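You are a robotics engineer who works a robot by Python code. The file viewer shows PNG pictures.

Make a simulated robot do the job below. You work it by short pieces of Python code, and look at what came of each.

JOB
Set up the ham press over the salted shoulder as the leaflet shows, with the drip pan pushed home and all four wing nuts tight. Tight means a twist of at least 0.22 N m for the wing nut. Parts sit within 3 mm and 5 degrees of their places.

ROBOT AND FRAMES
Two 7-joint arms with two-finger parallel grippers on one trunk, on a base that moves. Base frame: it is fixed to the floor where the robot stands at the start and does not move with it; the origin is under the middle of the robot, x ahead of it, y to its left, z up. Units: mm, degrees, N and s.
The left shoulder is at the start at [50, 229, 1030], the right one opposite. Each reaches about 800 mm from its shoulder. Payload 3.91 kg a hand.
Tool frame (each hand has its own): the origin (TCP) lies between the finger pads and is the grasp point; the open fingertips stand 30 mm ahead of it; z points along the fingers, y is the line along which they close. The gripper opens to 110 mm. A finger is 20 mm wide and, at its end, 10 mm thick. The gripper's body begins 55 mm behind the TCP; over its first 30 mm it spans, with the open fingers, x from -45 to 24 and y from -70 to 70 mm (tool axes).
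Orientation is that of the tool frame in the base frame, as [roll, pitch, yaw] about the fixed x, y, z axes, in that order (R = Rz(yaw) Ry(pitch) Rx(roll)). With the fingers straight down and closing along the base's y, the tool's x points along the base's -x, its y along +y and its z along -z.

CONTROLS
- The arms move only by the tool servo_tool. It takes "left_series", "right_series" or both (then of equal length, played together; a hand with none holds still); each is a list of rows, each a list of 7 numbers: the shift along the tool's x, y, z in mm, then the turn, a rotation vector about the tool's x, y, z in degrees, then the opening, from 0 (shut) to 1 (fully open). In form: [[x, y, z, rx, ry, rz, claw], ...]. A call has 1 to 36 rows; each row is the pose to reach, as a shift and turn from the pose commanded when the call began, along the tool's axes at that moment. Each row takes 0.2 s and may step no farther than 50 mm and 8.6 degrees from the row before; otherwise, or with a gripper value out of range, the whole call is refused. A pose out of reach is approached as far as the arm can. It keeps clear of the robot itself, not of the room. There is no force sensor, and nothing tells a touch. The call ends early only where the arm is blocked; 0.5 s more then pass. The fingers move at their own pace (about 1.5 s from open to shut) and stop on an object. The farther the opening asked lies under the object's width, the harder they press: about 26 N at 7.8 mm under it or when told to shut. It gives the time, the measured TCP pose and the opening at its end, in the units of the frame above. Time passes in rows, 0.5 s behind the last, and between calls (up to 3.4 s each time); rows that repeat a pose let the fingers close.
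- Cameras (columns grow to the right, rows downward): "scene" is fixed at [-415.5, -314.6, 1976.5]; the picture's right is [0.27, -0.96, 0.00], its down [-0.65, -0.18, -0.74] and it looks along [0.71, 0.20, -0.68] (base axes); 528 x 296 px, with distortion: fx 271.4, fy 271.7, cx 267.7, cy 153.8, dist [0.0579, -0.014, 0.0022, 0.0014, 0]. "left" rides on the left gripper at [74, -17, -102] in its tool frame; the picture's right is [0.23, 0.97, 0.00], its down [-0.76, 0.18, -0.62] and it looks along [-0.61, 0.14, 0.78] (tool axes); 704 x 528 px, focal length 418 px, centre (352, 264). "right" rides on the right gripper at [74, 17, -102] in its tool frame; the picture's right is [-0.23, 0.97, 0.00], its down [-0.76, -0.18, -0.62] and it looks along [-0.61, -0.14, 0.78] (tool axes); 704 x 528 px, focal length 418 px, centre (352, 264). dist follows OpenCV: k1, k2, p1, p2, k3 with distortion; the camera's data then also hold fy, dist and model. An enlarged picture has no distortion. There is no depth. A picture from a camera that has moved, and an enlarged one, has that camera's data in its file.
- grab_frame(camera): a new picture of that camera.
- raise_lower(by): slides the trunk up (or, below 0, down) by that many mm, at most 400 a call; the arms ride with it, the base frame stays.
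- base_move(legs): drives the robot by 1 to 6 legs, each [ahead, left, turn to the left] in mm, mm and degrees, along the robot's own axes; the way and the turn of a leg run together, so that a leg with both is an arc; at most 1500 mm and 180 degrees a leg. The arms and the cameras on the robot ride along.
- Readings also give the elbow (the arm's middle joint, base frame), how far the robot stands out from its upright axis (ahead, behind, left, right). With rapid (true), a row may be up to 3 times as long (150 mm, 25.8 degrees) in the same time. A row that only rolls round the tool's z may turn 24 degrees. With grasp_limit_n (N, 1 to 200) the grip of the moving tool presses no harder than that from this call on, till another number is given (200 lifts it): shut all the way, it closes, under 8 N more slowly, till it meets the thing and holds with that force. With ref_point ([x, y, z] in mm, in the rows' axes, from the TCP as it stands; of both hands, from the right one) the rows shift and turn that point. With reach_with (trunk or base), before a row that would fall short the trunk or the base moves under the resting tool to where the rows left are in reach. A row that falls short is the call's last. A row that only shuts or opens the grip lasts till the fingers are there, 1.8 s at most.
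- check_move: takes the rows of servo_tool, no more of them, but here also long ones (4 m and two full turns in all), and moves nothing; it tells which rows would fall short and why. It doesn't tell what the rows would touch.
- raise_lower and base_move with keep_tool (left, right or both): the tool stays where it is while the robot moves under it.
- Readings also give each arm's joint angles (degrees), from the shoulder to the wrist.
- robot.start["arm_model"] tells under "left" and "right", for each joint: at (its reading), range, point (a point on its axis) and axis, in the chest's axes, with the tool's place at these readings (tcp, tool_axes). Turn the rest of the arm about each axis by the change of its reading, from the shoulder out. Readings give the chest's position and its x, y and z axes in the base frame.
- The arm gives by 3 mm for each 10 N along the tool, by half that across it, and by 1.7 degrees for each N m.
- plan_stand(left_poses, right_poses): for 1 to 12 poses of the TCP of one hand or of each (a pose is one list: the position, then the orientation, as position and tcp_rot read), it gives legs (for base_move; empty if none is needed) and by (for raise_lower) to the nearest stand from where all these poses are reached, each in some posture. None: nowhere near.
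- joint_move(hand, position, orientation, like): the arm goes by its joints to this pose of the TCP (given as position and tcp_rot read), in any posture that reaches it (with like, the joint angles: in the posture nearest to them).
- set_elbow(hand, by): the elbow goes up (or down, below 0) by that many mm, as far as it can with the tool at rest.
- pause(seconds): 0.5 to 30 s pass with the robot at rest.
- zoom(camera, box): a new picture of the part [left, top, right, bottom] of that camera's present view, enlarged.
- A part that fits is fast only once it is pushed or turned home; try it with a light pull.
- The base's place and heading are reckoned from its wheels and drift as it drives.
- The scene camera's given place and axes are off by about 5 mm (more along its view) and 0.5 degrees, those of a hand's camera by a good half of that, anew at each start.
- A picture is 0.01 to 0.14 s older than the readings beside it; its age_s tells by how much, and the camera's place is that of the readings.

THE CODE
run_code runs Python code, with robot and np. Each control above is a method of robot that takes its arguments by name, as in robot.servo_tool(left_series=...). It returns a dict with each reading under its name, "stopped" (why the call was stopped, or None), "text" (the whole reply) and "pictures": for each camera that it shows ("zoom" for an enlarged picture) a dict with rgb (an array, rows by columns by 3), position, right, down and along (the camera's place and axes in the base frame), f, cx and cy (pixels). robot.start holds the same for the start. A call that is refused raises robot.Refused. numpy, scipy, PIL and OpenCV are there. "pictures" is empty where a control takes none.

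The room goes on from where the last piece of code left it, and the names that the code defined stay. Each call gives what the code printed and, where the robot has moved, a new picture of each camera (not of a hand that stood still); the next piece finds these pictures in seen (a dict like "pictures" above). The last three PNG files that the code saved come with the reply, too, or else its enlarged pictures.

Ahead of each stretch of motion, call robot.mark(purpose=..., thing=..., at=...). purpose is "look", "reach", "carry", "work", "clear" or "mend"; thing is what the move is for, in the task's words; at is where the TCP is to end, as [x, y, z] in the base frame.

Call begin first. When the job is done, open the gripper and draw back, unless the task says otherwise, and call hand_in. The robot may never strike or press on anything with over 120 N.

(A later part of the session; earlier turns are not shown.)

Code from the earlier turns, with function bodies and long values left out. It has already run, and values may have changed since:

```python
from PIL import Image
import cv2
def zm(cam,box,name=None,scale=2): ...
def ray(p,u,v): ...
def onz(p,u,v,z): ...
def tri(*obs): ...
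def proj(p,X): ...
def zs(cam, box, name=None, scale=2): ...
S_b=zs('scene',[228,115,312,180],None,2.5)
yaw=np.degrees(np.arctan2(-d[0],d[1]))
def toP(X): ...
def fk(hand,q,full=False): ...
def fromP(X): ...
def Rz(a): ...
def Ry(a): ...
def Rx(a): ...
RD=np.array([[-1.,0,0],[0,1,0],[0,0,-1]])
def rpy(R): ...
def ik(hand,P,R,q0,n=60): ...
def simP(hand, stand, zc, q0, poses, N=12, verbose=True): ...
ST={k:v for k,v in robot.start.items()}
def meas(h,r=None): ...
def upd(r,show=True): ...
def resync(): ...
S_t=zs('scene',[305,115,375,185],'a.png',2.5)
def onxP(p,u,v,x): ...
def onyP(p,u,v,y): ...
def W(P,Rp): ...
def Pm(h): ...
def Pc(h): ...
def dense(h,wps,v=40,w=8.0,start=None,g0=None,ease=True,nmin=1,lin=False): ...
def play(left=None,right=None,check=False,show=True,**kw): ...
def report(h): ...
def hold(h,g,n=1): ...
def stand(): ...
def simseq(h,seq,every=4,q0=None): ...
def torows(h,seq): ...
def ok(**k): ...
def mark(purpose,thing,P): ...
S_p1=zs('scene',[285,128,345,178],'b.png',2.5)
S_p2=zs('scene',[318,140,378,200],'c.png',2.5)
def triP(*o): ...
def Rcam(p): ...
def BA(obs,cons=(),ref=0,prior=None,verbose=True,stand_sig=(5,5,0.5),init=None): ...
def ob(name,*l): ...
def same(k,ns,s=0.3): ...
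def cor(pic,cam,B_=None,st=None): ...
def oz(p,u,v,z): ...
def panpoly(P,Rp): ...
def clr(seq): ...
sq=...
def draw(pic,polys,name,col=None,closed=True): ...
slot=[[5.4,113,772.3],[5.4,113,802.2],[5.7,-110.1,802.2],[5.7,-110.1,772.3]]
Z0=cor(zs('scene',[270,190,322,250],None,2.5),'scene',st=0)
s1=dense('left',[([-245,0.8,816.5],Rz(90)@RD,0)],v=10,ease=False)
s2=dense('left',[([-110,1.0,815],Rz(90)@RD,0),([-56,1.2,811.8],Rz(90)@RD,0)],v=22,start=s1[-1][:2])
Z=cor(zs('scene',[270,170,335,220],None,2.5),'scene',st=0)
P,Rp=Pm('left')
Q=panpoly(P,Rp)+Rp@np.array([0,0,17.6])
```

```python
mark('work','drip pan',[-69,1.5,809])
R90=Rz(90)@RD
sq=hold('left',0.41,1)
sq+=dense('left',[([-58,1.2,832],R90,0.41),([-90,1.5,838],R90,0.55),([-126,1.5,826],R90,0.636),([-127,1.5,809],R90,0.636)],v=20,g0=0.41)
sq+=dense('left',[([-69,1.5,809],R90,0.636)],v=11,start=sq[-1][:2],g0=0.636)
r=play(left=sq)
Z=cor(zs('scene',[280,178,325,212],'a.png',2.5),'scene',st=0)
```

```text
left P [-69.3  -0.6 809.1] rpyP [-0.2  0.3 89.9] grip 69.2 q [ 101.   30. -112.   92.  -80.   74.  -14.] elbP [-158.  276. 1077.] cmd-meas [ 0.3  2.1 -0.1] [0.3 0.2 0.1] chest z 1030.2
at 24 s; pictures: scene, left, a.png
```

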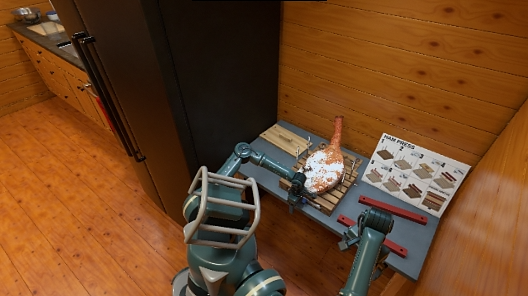

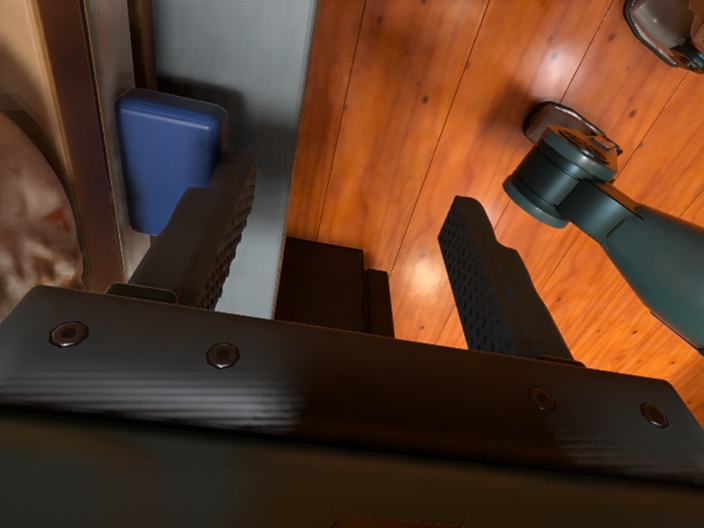

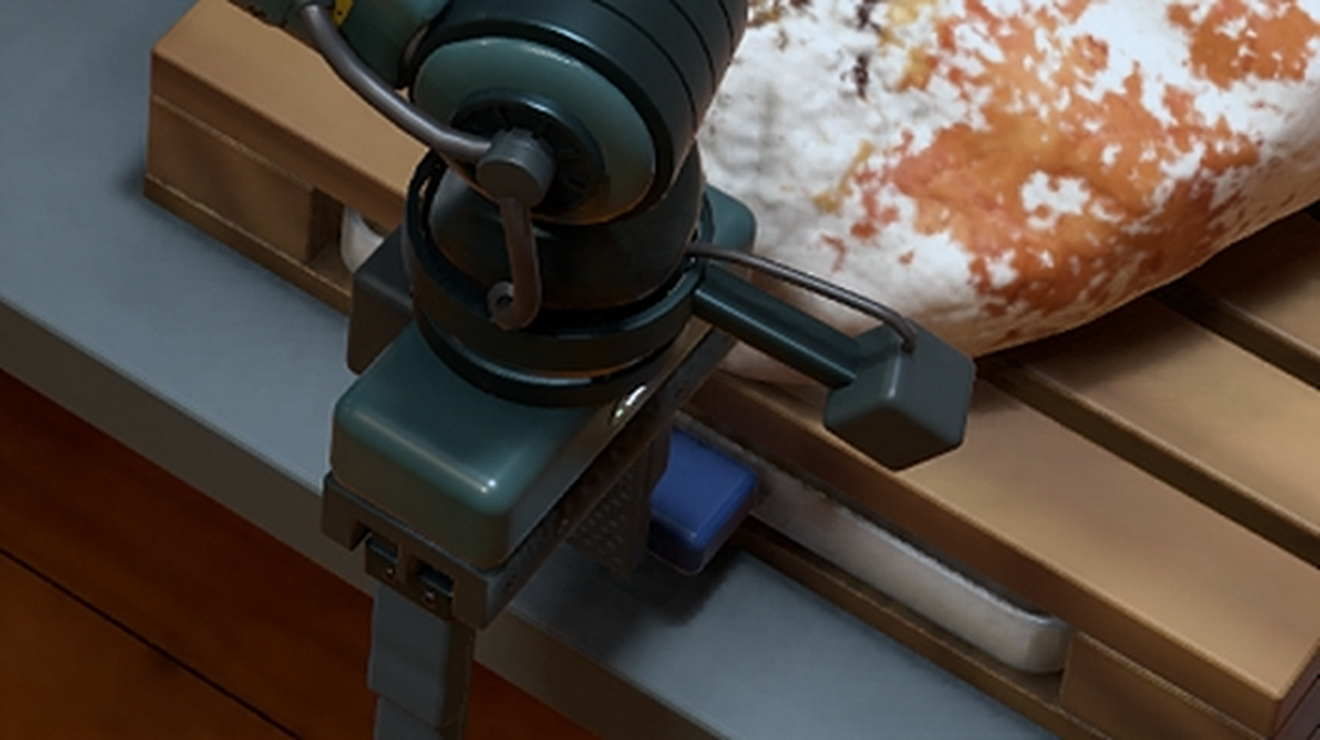

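```python
T0=cor(zs('left',[80,60,280,260],'a.png',1.2),'left')
sq=dense('left',[([-65,1.5,809],R90,0.636)],v=2,ease=False)
r=play(left=sq)
T1=cor(zs('left',[80,60,280,260],'b.png',1.2),'left')
Z=cor(zs('scene',[280,178,325,212],'c.png',2.5),'scene',st=0)
```

```text
left P [-67.4   0.2 809.7] rpyP [ 0.2  0.3 89.8] grip 68.6 q [ 101.   30. -112.   91.  -80.   74.  -14.] elbP [-160.  276. 1078.] cmd-meas [ 2.4  1.3 -0.7] [ 0.3 -0.2  0.2] chest z 1030.2
at 25 s; pictures: scene, a.png, b.png, c.png
```

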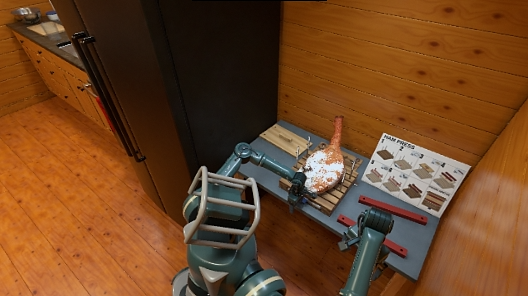

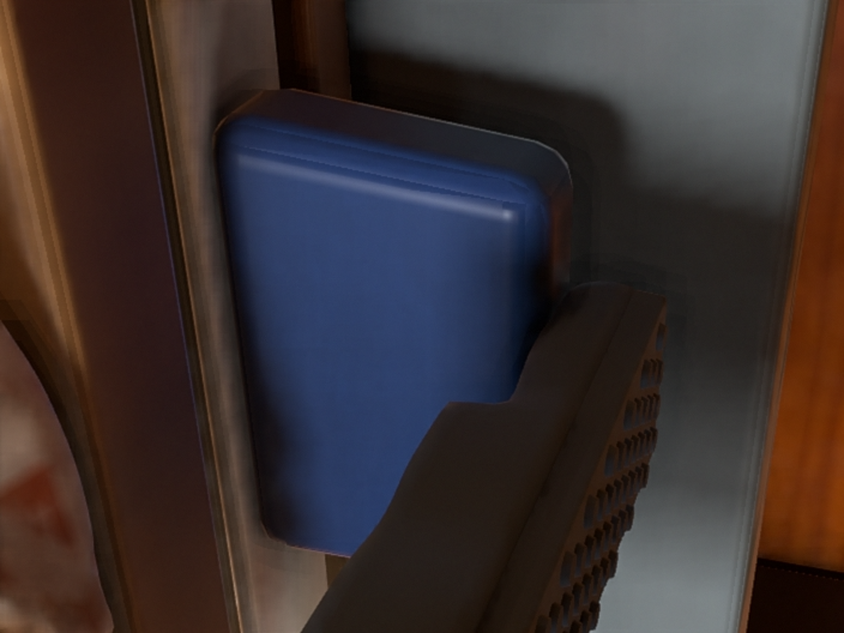

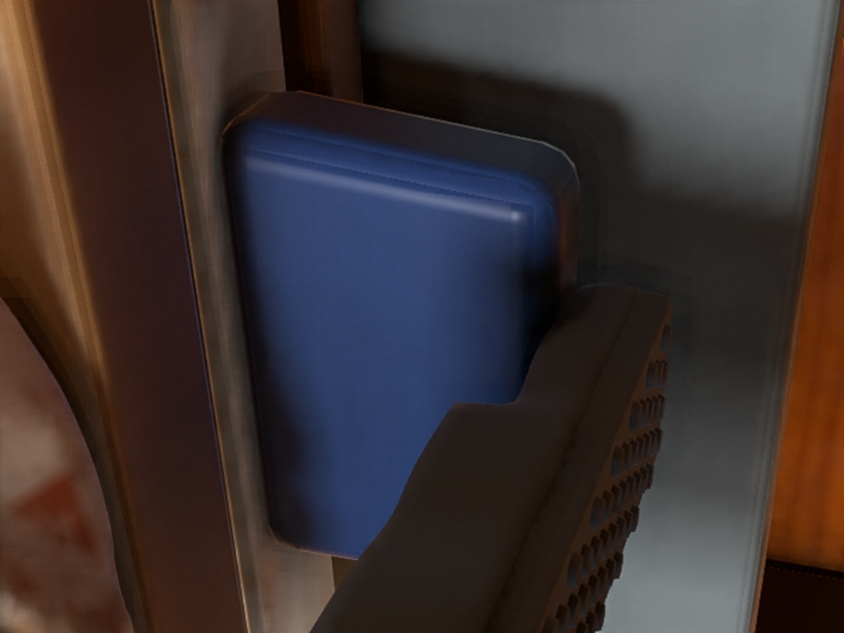

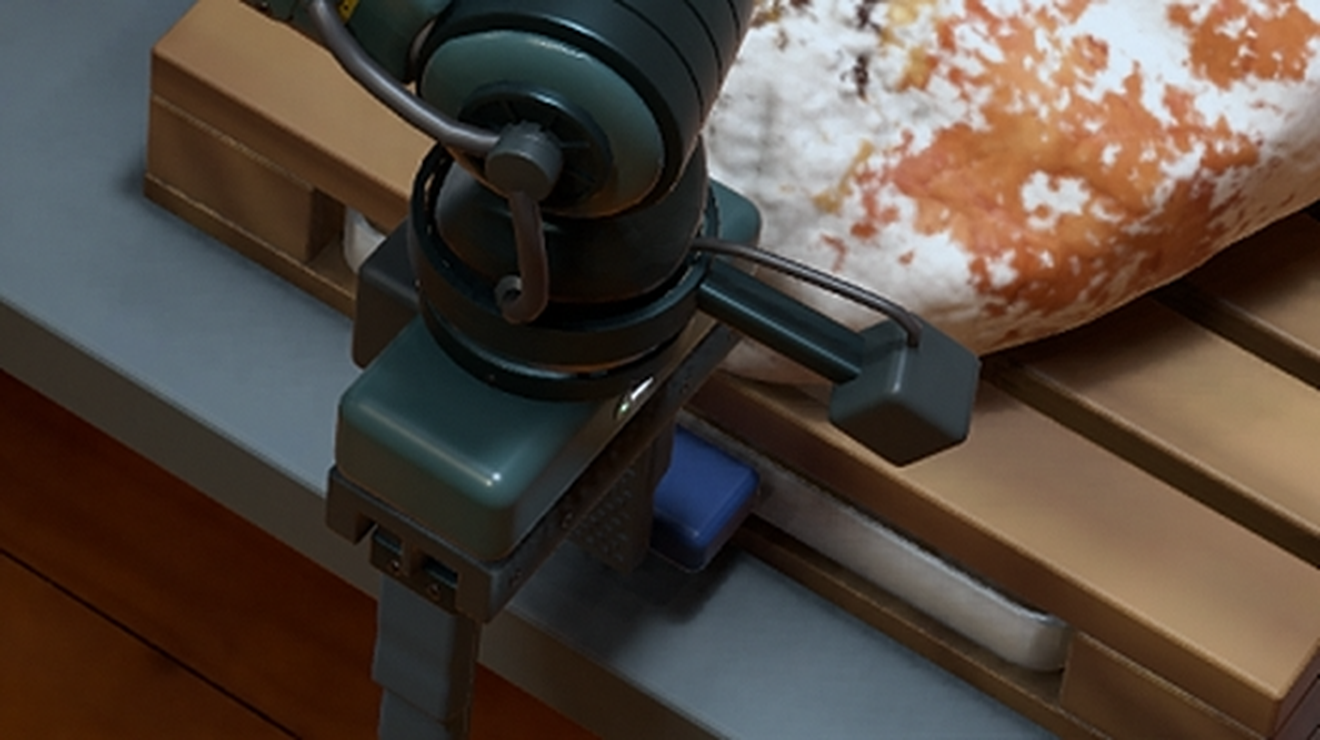

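```python
src=np.float32([[687,200],[993,340],[850,582],[555,440]]);dst=np.float32([[330,164],[330,-164],[0,-164],[0,164]])
H=cv2.getPerspectiveTransform(src,dst)
print(cv2.perspectiveTransform(np.float32([[[680,497],[668,519],[710,541],[722,519],[679,262],[940,384],[632,347],[889,468],[745,335],[834,377],[824,395],[734,353]]]),H)[0])
cb=cor(S_b,'scene',st=0);cp1=cor(S_p1,'scene',st=0);cp2=cor(S_p2,'scene',st=0);ct=cor(S_t,'scene',st=0)
print('board holes',[oz(cb,u,v,780) for u,v in [(721,135),(598,219),(1081,331),(961,429)]])
print('board corner',oz(cb,1146,322,780),onxP(cb,1144,346,oz(cb,1146,322,780)[0]),oz(cb,728,100,780),oz(cb,962,470,780))
print('rods',[oz(cp2,u,v,820) for u,v in [(26,347),(156,210),(564,634),(684,474)]],'press BR',oz(cp2,791,410,820))
print('rod tops',onxP(cp1,416,278,144),onxP(cp1,580,124,264),onxP(cp2,636,371,144),onxP(cp2,758,216,264))
print('washers',oz(cp1,788,244,775),oz(cp2,782,243,775),'nuts',oz(cp1,747,297,785),oz(cp1,1086,430,785),oz(cp1,1215,497,785))
print('tray',oz(cp1,762,201,768),oz(cp2,849,250,768),oz(cp2,752,383,768),oz(cp1,626,338,768))
for uv in [(650,15),(648,100),(635,200),(605,300),(600,360)]: print('shank',onyP(ct,*uv,0))
_=zs('scene',[310,112,360,172],'a.png',2.5)
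S_bd=zs('scene',[255,118,315,162],'b.png',2.5)
```

```text
[[   3.5   24.7]
 [ -27.2   24.3]
 [ -29.1  -23.4]
 [   1.5  -22.9]
 [ 259.4  141. ]
 [ 258.1 -141.6]
 [ 143.2  141. ]
 [ 143.3 -140.2]
 [ 213.8   47.9]
 [ 213.2  -49. ]
 [ 188.9  -49.3]
 [ 188.8   48.7]]
board holes [array([429.2, 514. , 780. ]), array([314.4, 521.8, 780. ]), array([409.1, 231.9, 780. ]), array([294. , 239.5, 780. ])]
board corner [439.9 206.  780. ] [439.9 205.  761.7] [461.7 532.9 780. ] [265.9 220.  780. ]
rods [array([143.9, 143. , 820. ]), array([263.3, 145.5, 820. ]), array([ 144.4, -141. ,  820. ]), array([ 264. , -140.1,  820. ])] press BR [ 332.2 -161.4  820. ]
rod tops [144.  143.1 986.9] [264.  146.1 982.4] [ 144.  -140.4  986.7] [ 264.  -138.4  982.9]
washers [480.  144.6 775. ] [484.6 -97.3 775. ] nuts [426.1 136.1 785. ] [441.3 -21.8 785. ] [437.6 -83.4 785. ]
tray [507.  172.7 768. ] [ 508.9 -124.7  768. ] [ 390.2 -126.7  768. ] [386.6 172.4 768. ]
shank [ 265.     0.  1184.6]
shank [ 286.4    0.  1122.2]
shank [ 298.6    0.  1051.5]
shank [287.3   0.  991.7]
shank [299.2   0.  941.2]
at 25 s; pictures: a.png, b.png
```

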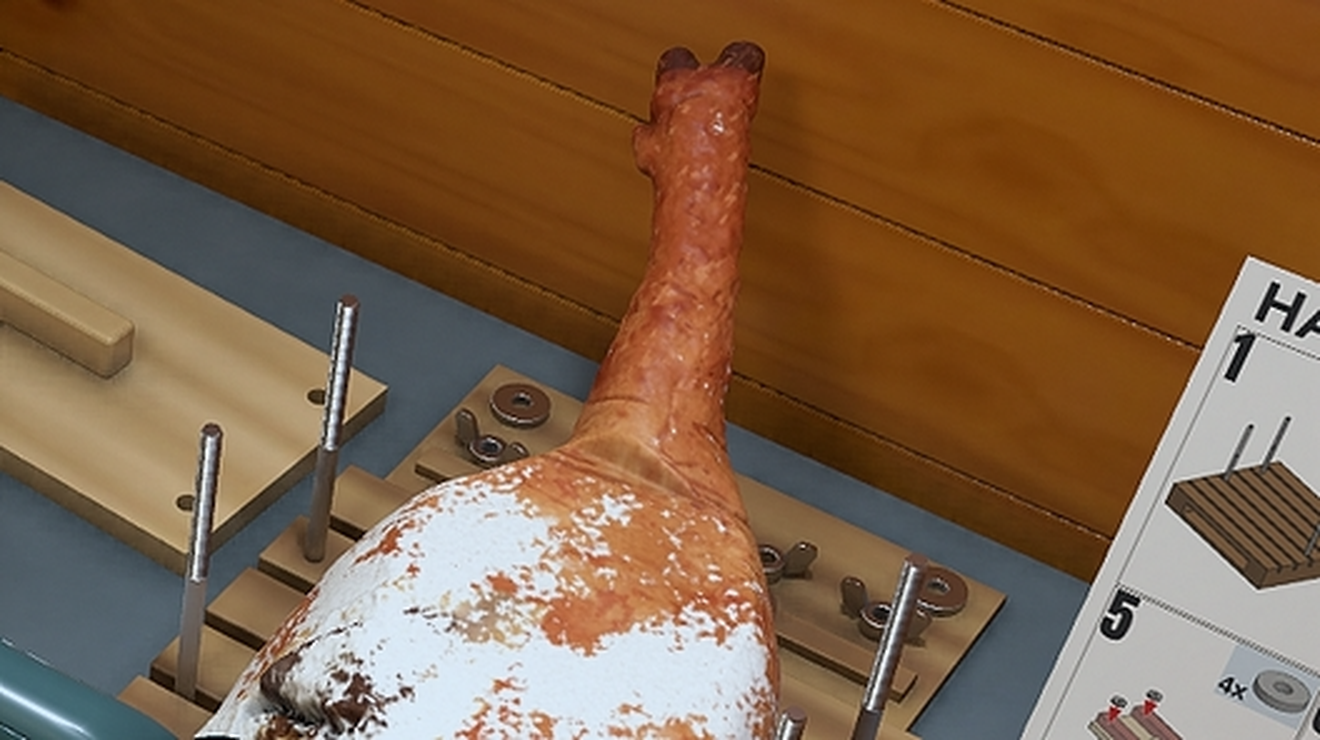

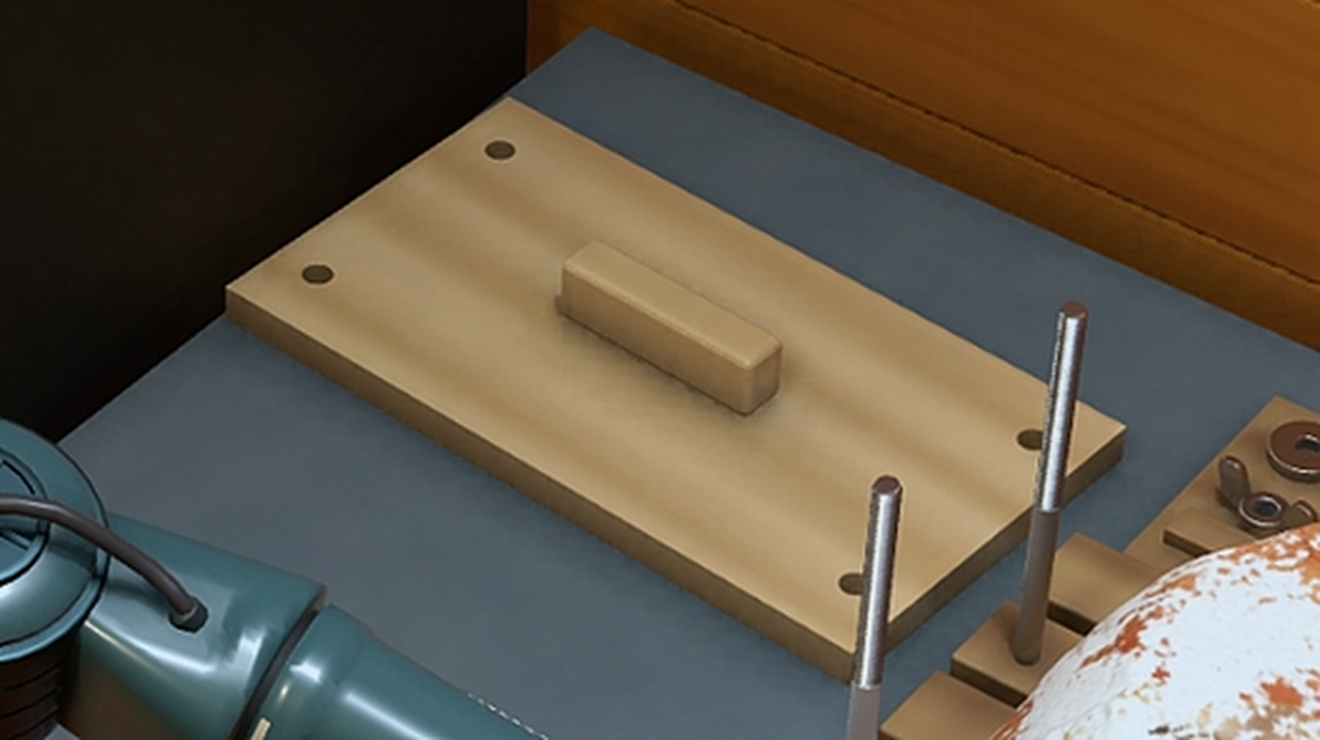

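```python
MOUNT={'left':(np.array([74.,-17.2,-102.2]),np.array([[0.227,0.9739,0],[-0.7609,0.1774,-0.6241],[-0.6078,0.1417,0.7813]]).T),
       'right':(np.array([74.,17.2,-102.2]),np.array([[-0.227,0.9739,0],[-0.7609,-0.1774,-0.6241],[-0.6078,-0.1417,0.7813]]).T)}
def synth(h,P,Rp):
    p,R=W(P,Rp);t,M=MOUNT[h];Rc=R@M
    return dict(position=p+R@t,right=Rc[:,0],down=Rc[:,1],along=Rc[:,2],f=417.6,cx=352.,cy=264.)
A1=synth('left',[-281,0.2,815.1],Rz(90.4)@RD);A2=synth('left',[-56.1,-0.1,811.6],Rz(89.9)@RD)
(sx,sy,sh),zc=stand()
def toRob(XP): return Rz(-sh)@(np.array(XP)-[sx,sy,0])
k=triP((A1,420,105),(A2,582,140));print('knee',k,toRob(k[0]))
print('foot',toRob(oz(A1,445,80,30)),toRob(oz(A2,535,125,30)))
for uv in [(365,130),(450,230),(520,315),(590,362),(660,370),(600,265)]:
    o,d=ray(A1,*uv);oR=toRob(toP(o));dR=Rz(-sh)@Rz(-yaw)@d
    print(uv,[ (oR+dR*(y-oR[1])/dR[1]).round(0) for y in (90,130)])
print(ST['stands out'])
_=zs('scene',[160,190,290,296],'a.png',2.5)
_=zs('left',[440,0,704,360],'b.png',1.3)
```

```text
knee (array([-388. ,   72.4,  374.8]), [2.6, 2.6]) [165.6 102.1 374.8]
foot [ 47.  105.2  30. ] [ 39.9 148.5  30. ]
(365, 130) [array([264.,  90., 628.]), array([235., 130., 498.])]
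(450, 230) [array([206.,  90., 710.]), array([152., 130., 617.])]
(520, 315) [array([172.,  90., 763.]), array([102., 130., 694.])]
(590, 362) [array([125.,  90., 774.]), array([ 34., 130., 710.])]
(660, 370) [array([ 36.,  90., 745.]), array([-94., 130., 668.])]
(600, 265) [array([  4.,  90., 613.]), array([-141.,  130.,  477.])]
[554.0, 295.0, 436.0, 523.0]
at 25 s; pictures: a.png, b.png
```

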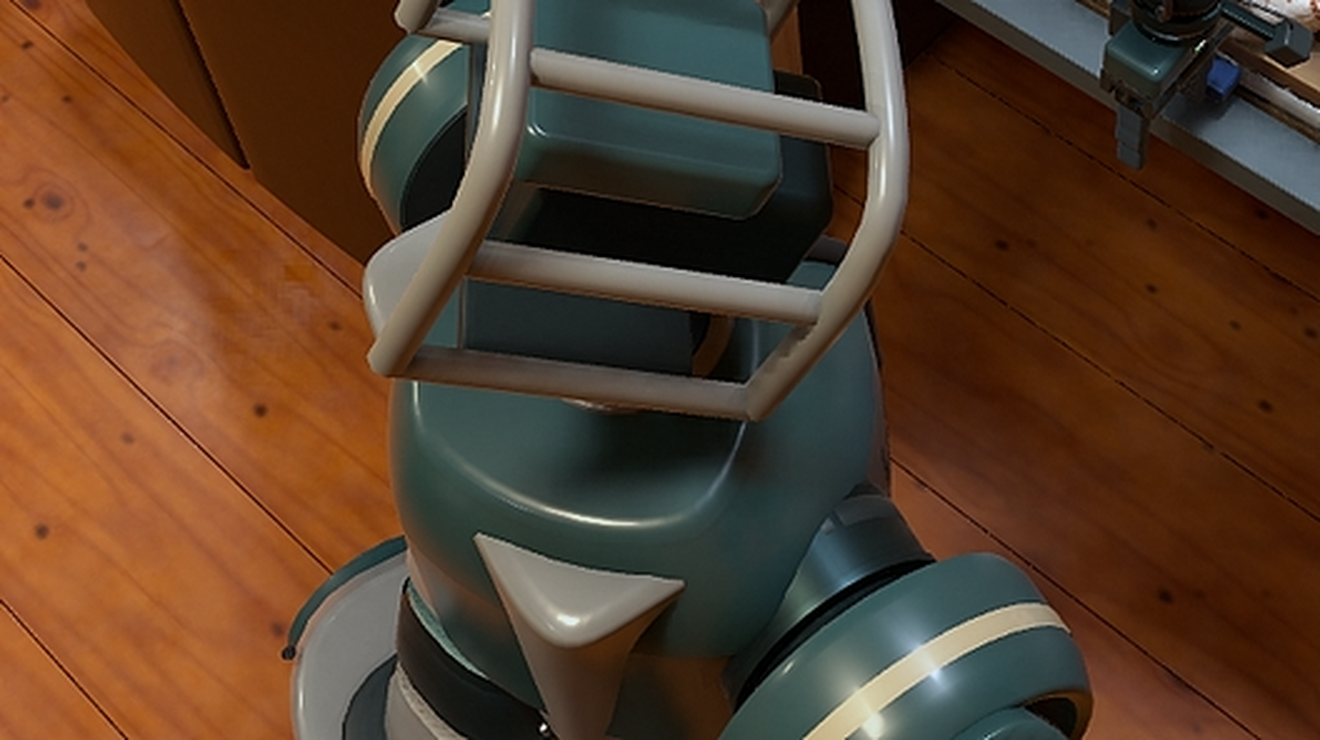

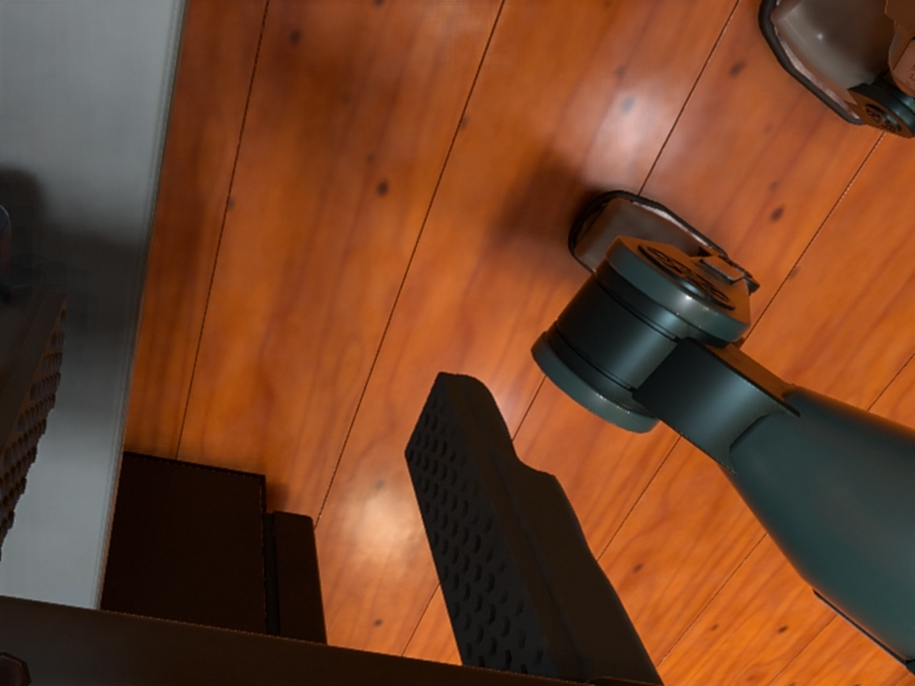

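```python
mark('clear','drip pan',[-120,30,1110])
sq=dense('left',[([-92,3,822],R90,0.636),([-112,12,920],Rz(86)@RD,0.6),([-120,30,1110],Rz(72.5)@RD,0.55)],v=42)
simseq('left',sq,3)
if ok(left=sq): r=play(left=sq)
print(ST['stands out'])
Z=zs('scene',[280,178,325,212],'c.png',2)
```

```text
2 [-108.    8.  879.] [ 110.   33. -108.  101.  -75.   80.  -11.] err 0.0 0.0 elbow [-170.  299. 1115.]
5 [-117.   19.  993.] [ 120.   34. -101.   98.  -65.   93.  -20.] err 0.0 0.0 elbow [-190.  310. 1160.]
8 [-120.   29. 1097.] [128.  32. -96.  87. -58. 106. -31.] err 0.0 0.0 elbow [-207.  302. 1196.]
9 [-120.   30. 1110.] [128.  31. -95.  85. -58. 107. -33.] err 0.0 0.0 elbow [-210.  299. 1200.]
10 rows: every row is in reach
left P [-120.5   28.9 1111.2] rpyP [ 0.   0.4 72.4] grip 60.6 q [130.  31. -97.  85. -56. 106. -33.] elbP [-215.  297. 1206.] cmd-meas [ 0.5  1.1 -1.2] [ 0.4 -0.1  0.1] chest z 1029.9
[490.0, 295.0, 435.0, 522.0]
at 28 s; pictures: scene, left, c.png
```

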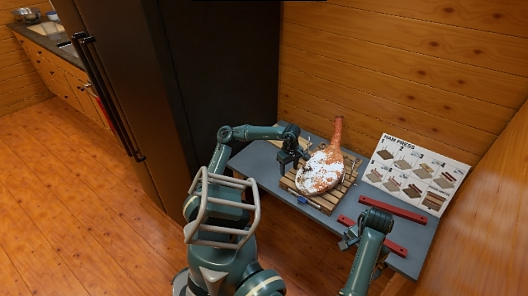

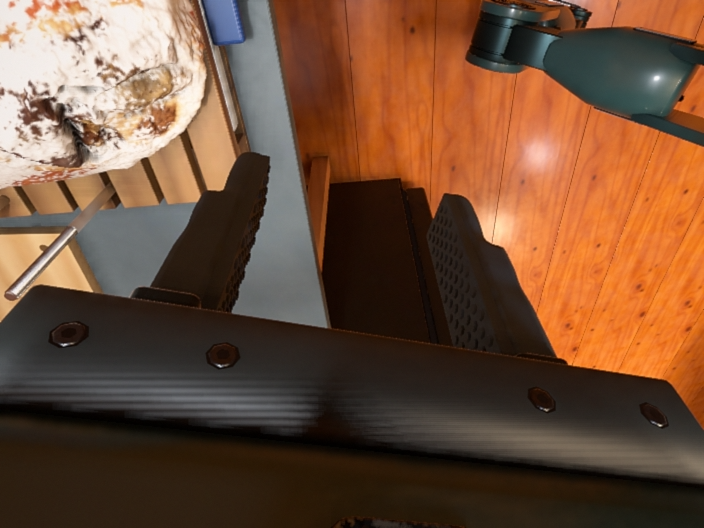

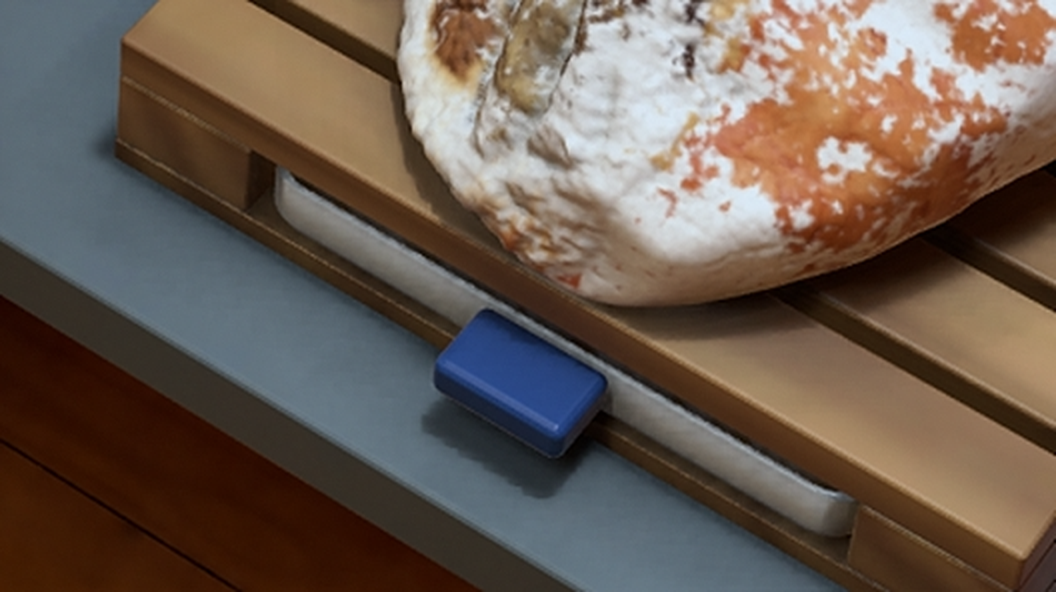

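```python
L8=zs('left',[0,160,200,310],'a.png',1.5)
L9=zs('left',[110,0,310,200],'b.png',1.5)
(sx,sy,sh),zc=stand()
dP=np.array([-238-sx,10-sy,0]);th=0-sh
v=Rz(-th/2)@Rz(-sh)@dP/np.sinc(th/2/180)
print(v,th)
mark('reach','board',[210,150,1110])
r=robot.base_move(legs=[[float(v[0]),float(v[1]),float(th)]]);upd(r,False)
print(r['text']);resync();print(stand());report('left');report('right')
```

```text
[337.6  36.5   0. ] 17.530510966045448
clock: 30.2
left_position: [757.1, -180.2, 1111.1]
left_tcp_rot: [180.0, -0.3, -112.6]
left_grip_width: 60.6
left_joint angles: [130.2, 30.5, -97.3, 84.6, -56.3, 106.0, -33.3]
left_elbow: [688.6, 95.1, 1206.4]
right_position: [492.1, -581.8, 1175.1]
right_tcp_rot: [180.0, 0.0, 157.4]
right_grip_width: 110.1
right_joint angles: [-7.1, 132.6, 39.1, 90.9, -43.6, 110.7, -152.1]
right_elbow: [216.8, -595.3, 1245.6]
trunk travel left (down, up): [-250.0, 253.0]
robot x, y, heading: [302.1, -144.8, -22.6]
stands out: [490.0, 295.0, 435.0, 522.0]
chest position: [303.4, -144.6, 1029.3]
chest axes: [[0.9233, -0.3842, -0.0001], [0.3842, 0.9233, -0.0001], [0.0002, 0.0, 1.0]]
((np.float64(-240.54120831119357), np.float64(8.905628736144108), np.float64(-0.015664442090141506)), np.float64(1029.3))
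left P [ 192.1  150.2 1111.1] rpyP [ 0.   0.3 90. ] grip 60.6 q [130.  30. -97.  85. -56. 106. -33.] elbP [  23.  378. 1206.] cmd-meas [0. 0. 0.] [0. 0. 0.] chest z 1029.3
right P [ 101.6 -322.3 1175.1] rpyP [ 0.  0. -0.] grip 110.1 q [  -7.  133.   39.   91.  -44.  111. -152.] elbP [-147. -441. 1246.] cmd-meas [0. 0. 0.] [0. 0. 0.] chest z 1029.3
at 30 s; pictures: scene, right, left, a.png, b.png
```

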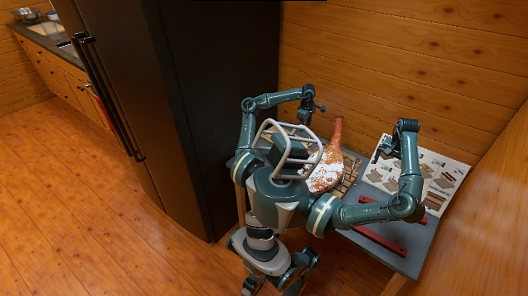

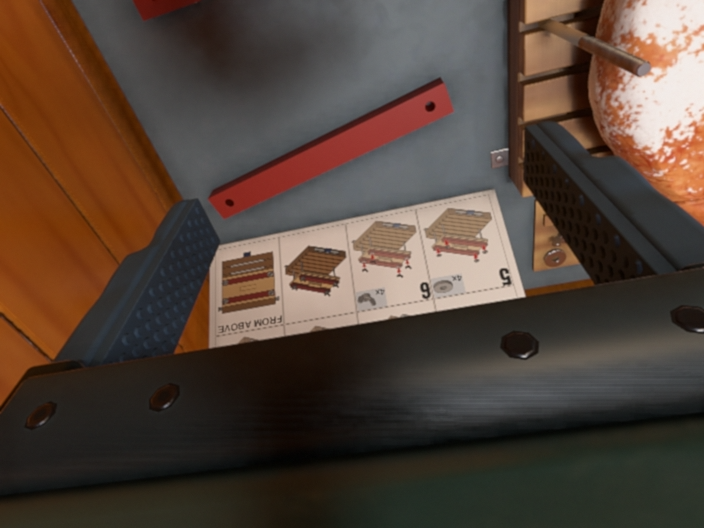

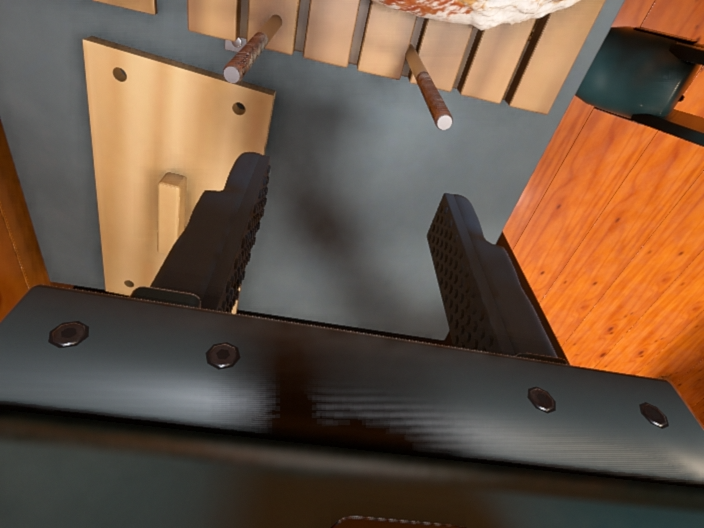

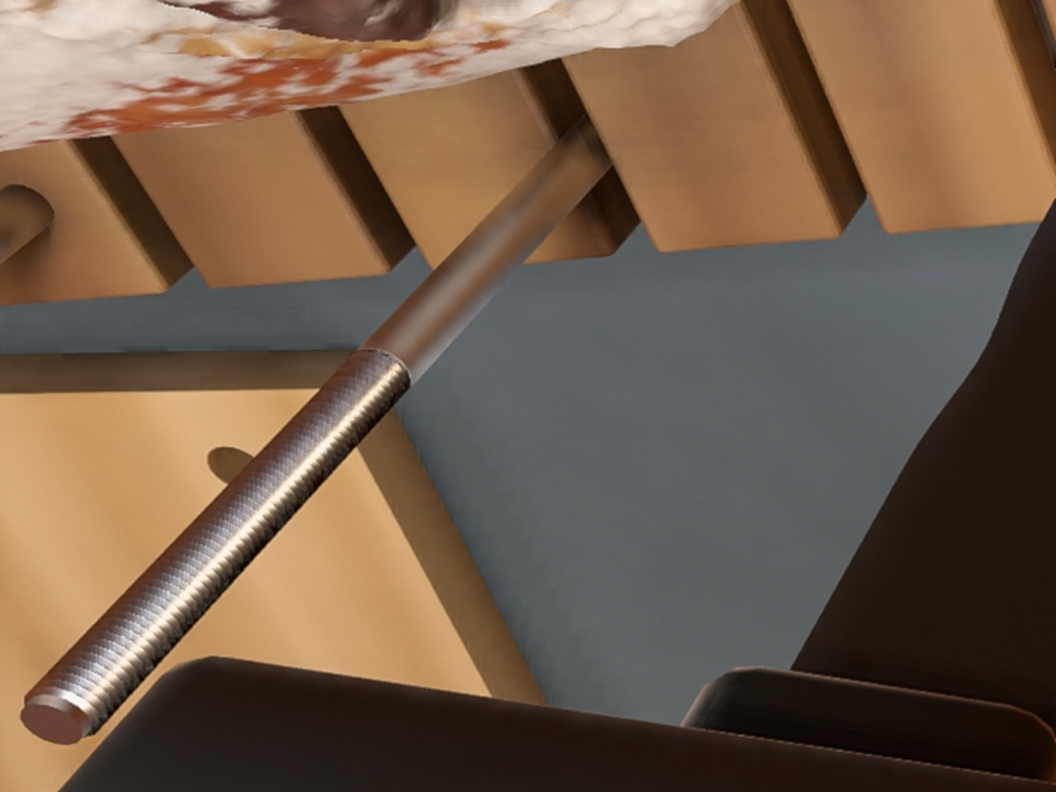

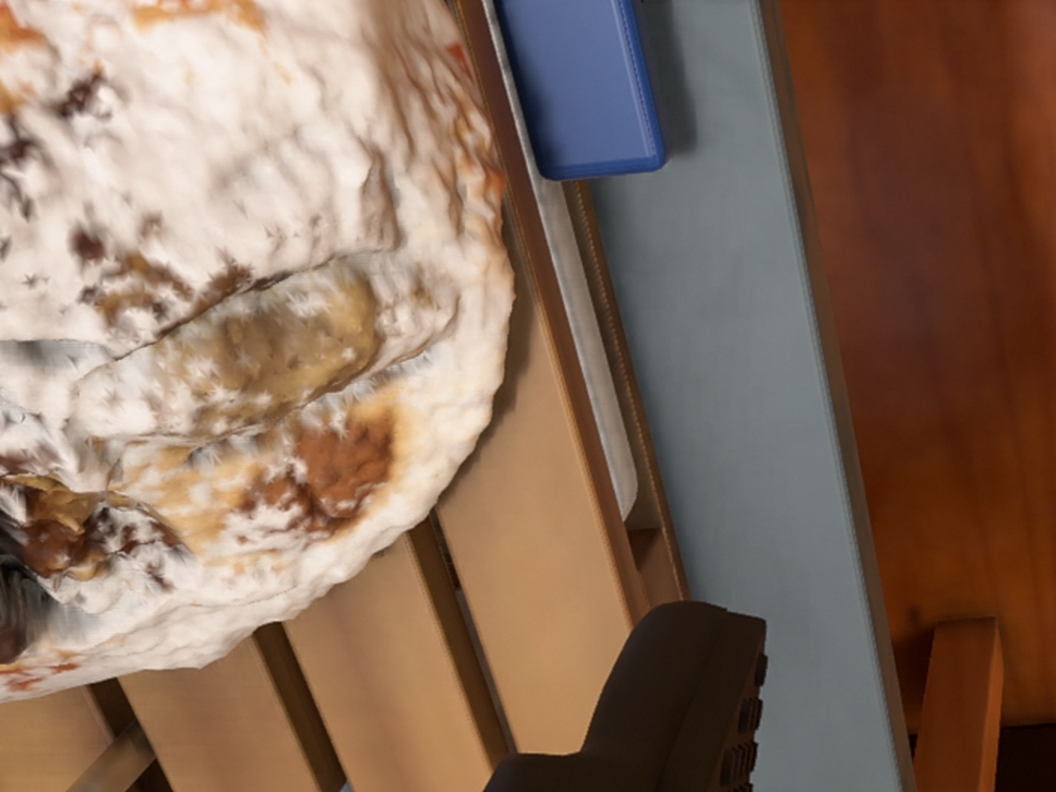

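```python
M1=zs('left',[70,10,290,175],'a.png',1.5)
M2=zs('left',[340,10,560,175],'b.png',1.5)
M3=zs('left',[70,155,270,305],'c.png',1.5)
```

```text
at 30 s; pictures: a.png, b.png, c.png
```

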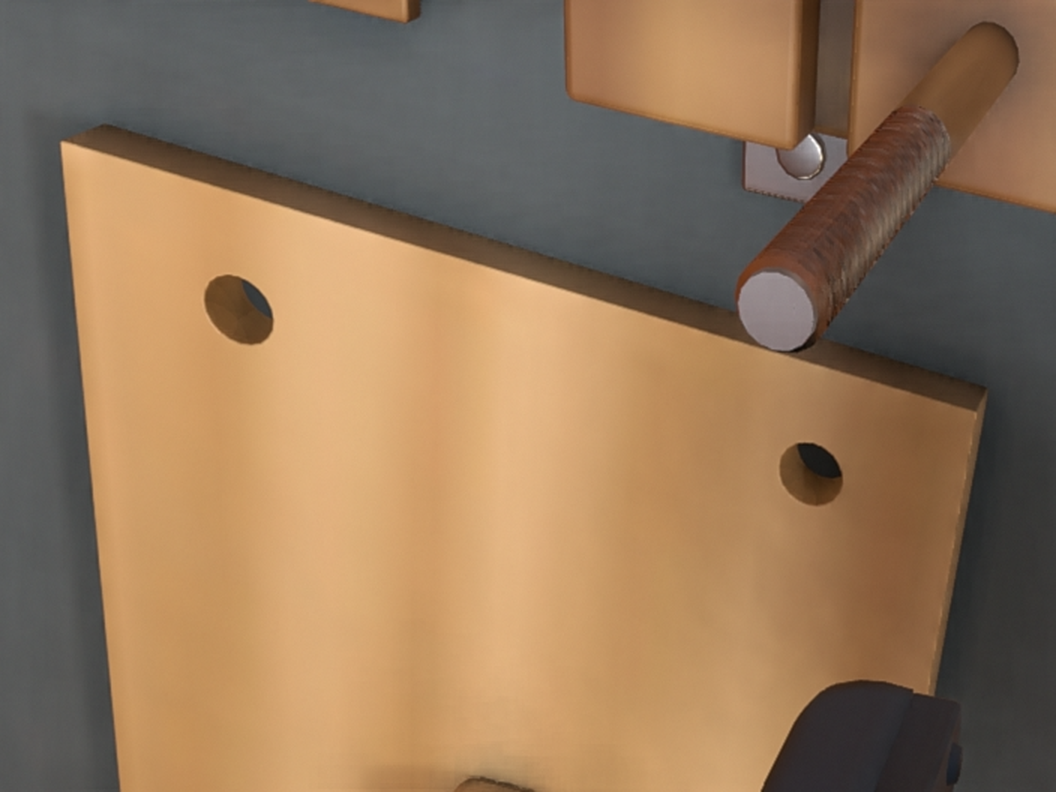

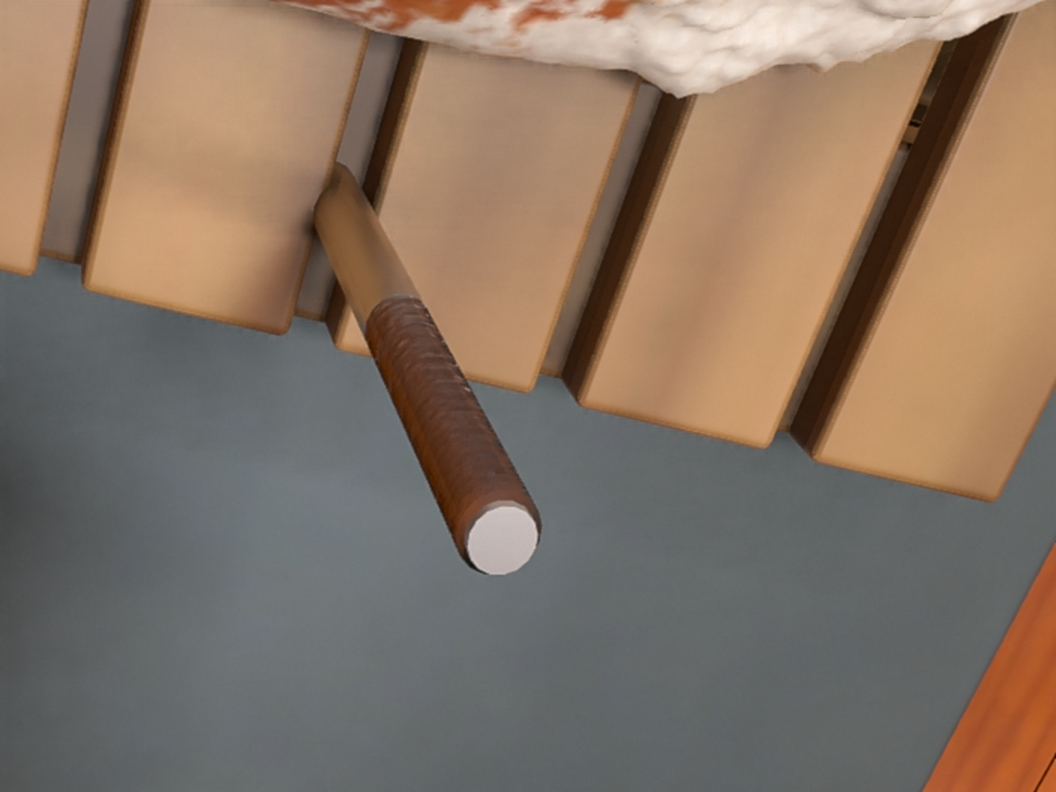

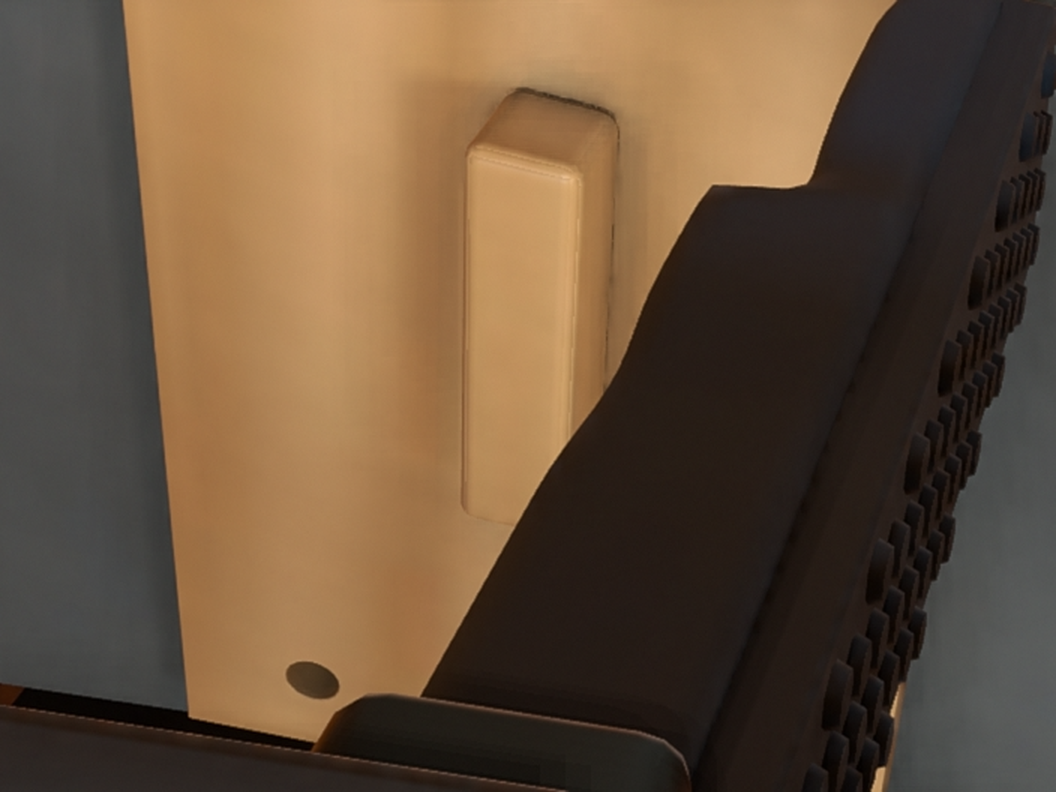

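```python
N1=zs('right',[470,0,704,175],'a.png',1.5)
N2=zs('right',[190,50,470,260],'b.png',1.5)
N3=zs('right',[470,140,680,298],'c.png',1.5)
```

```text
at 30 s; pictures: a.png, b.png, c.png
```

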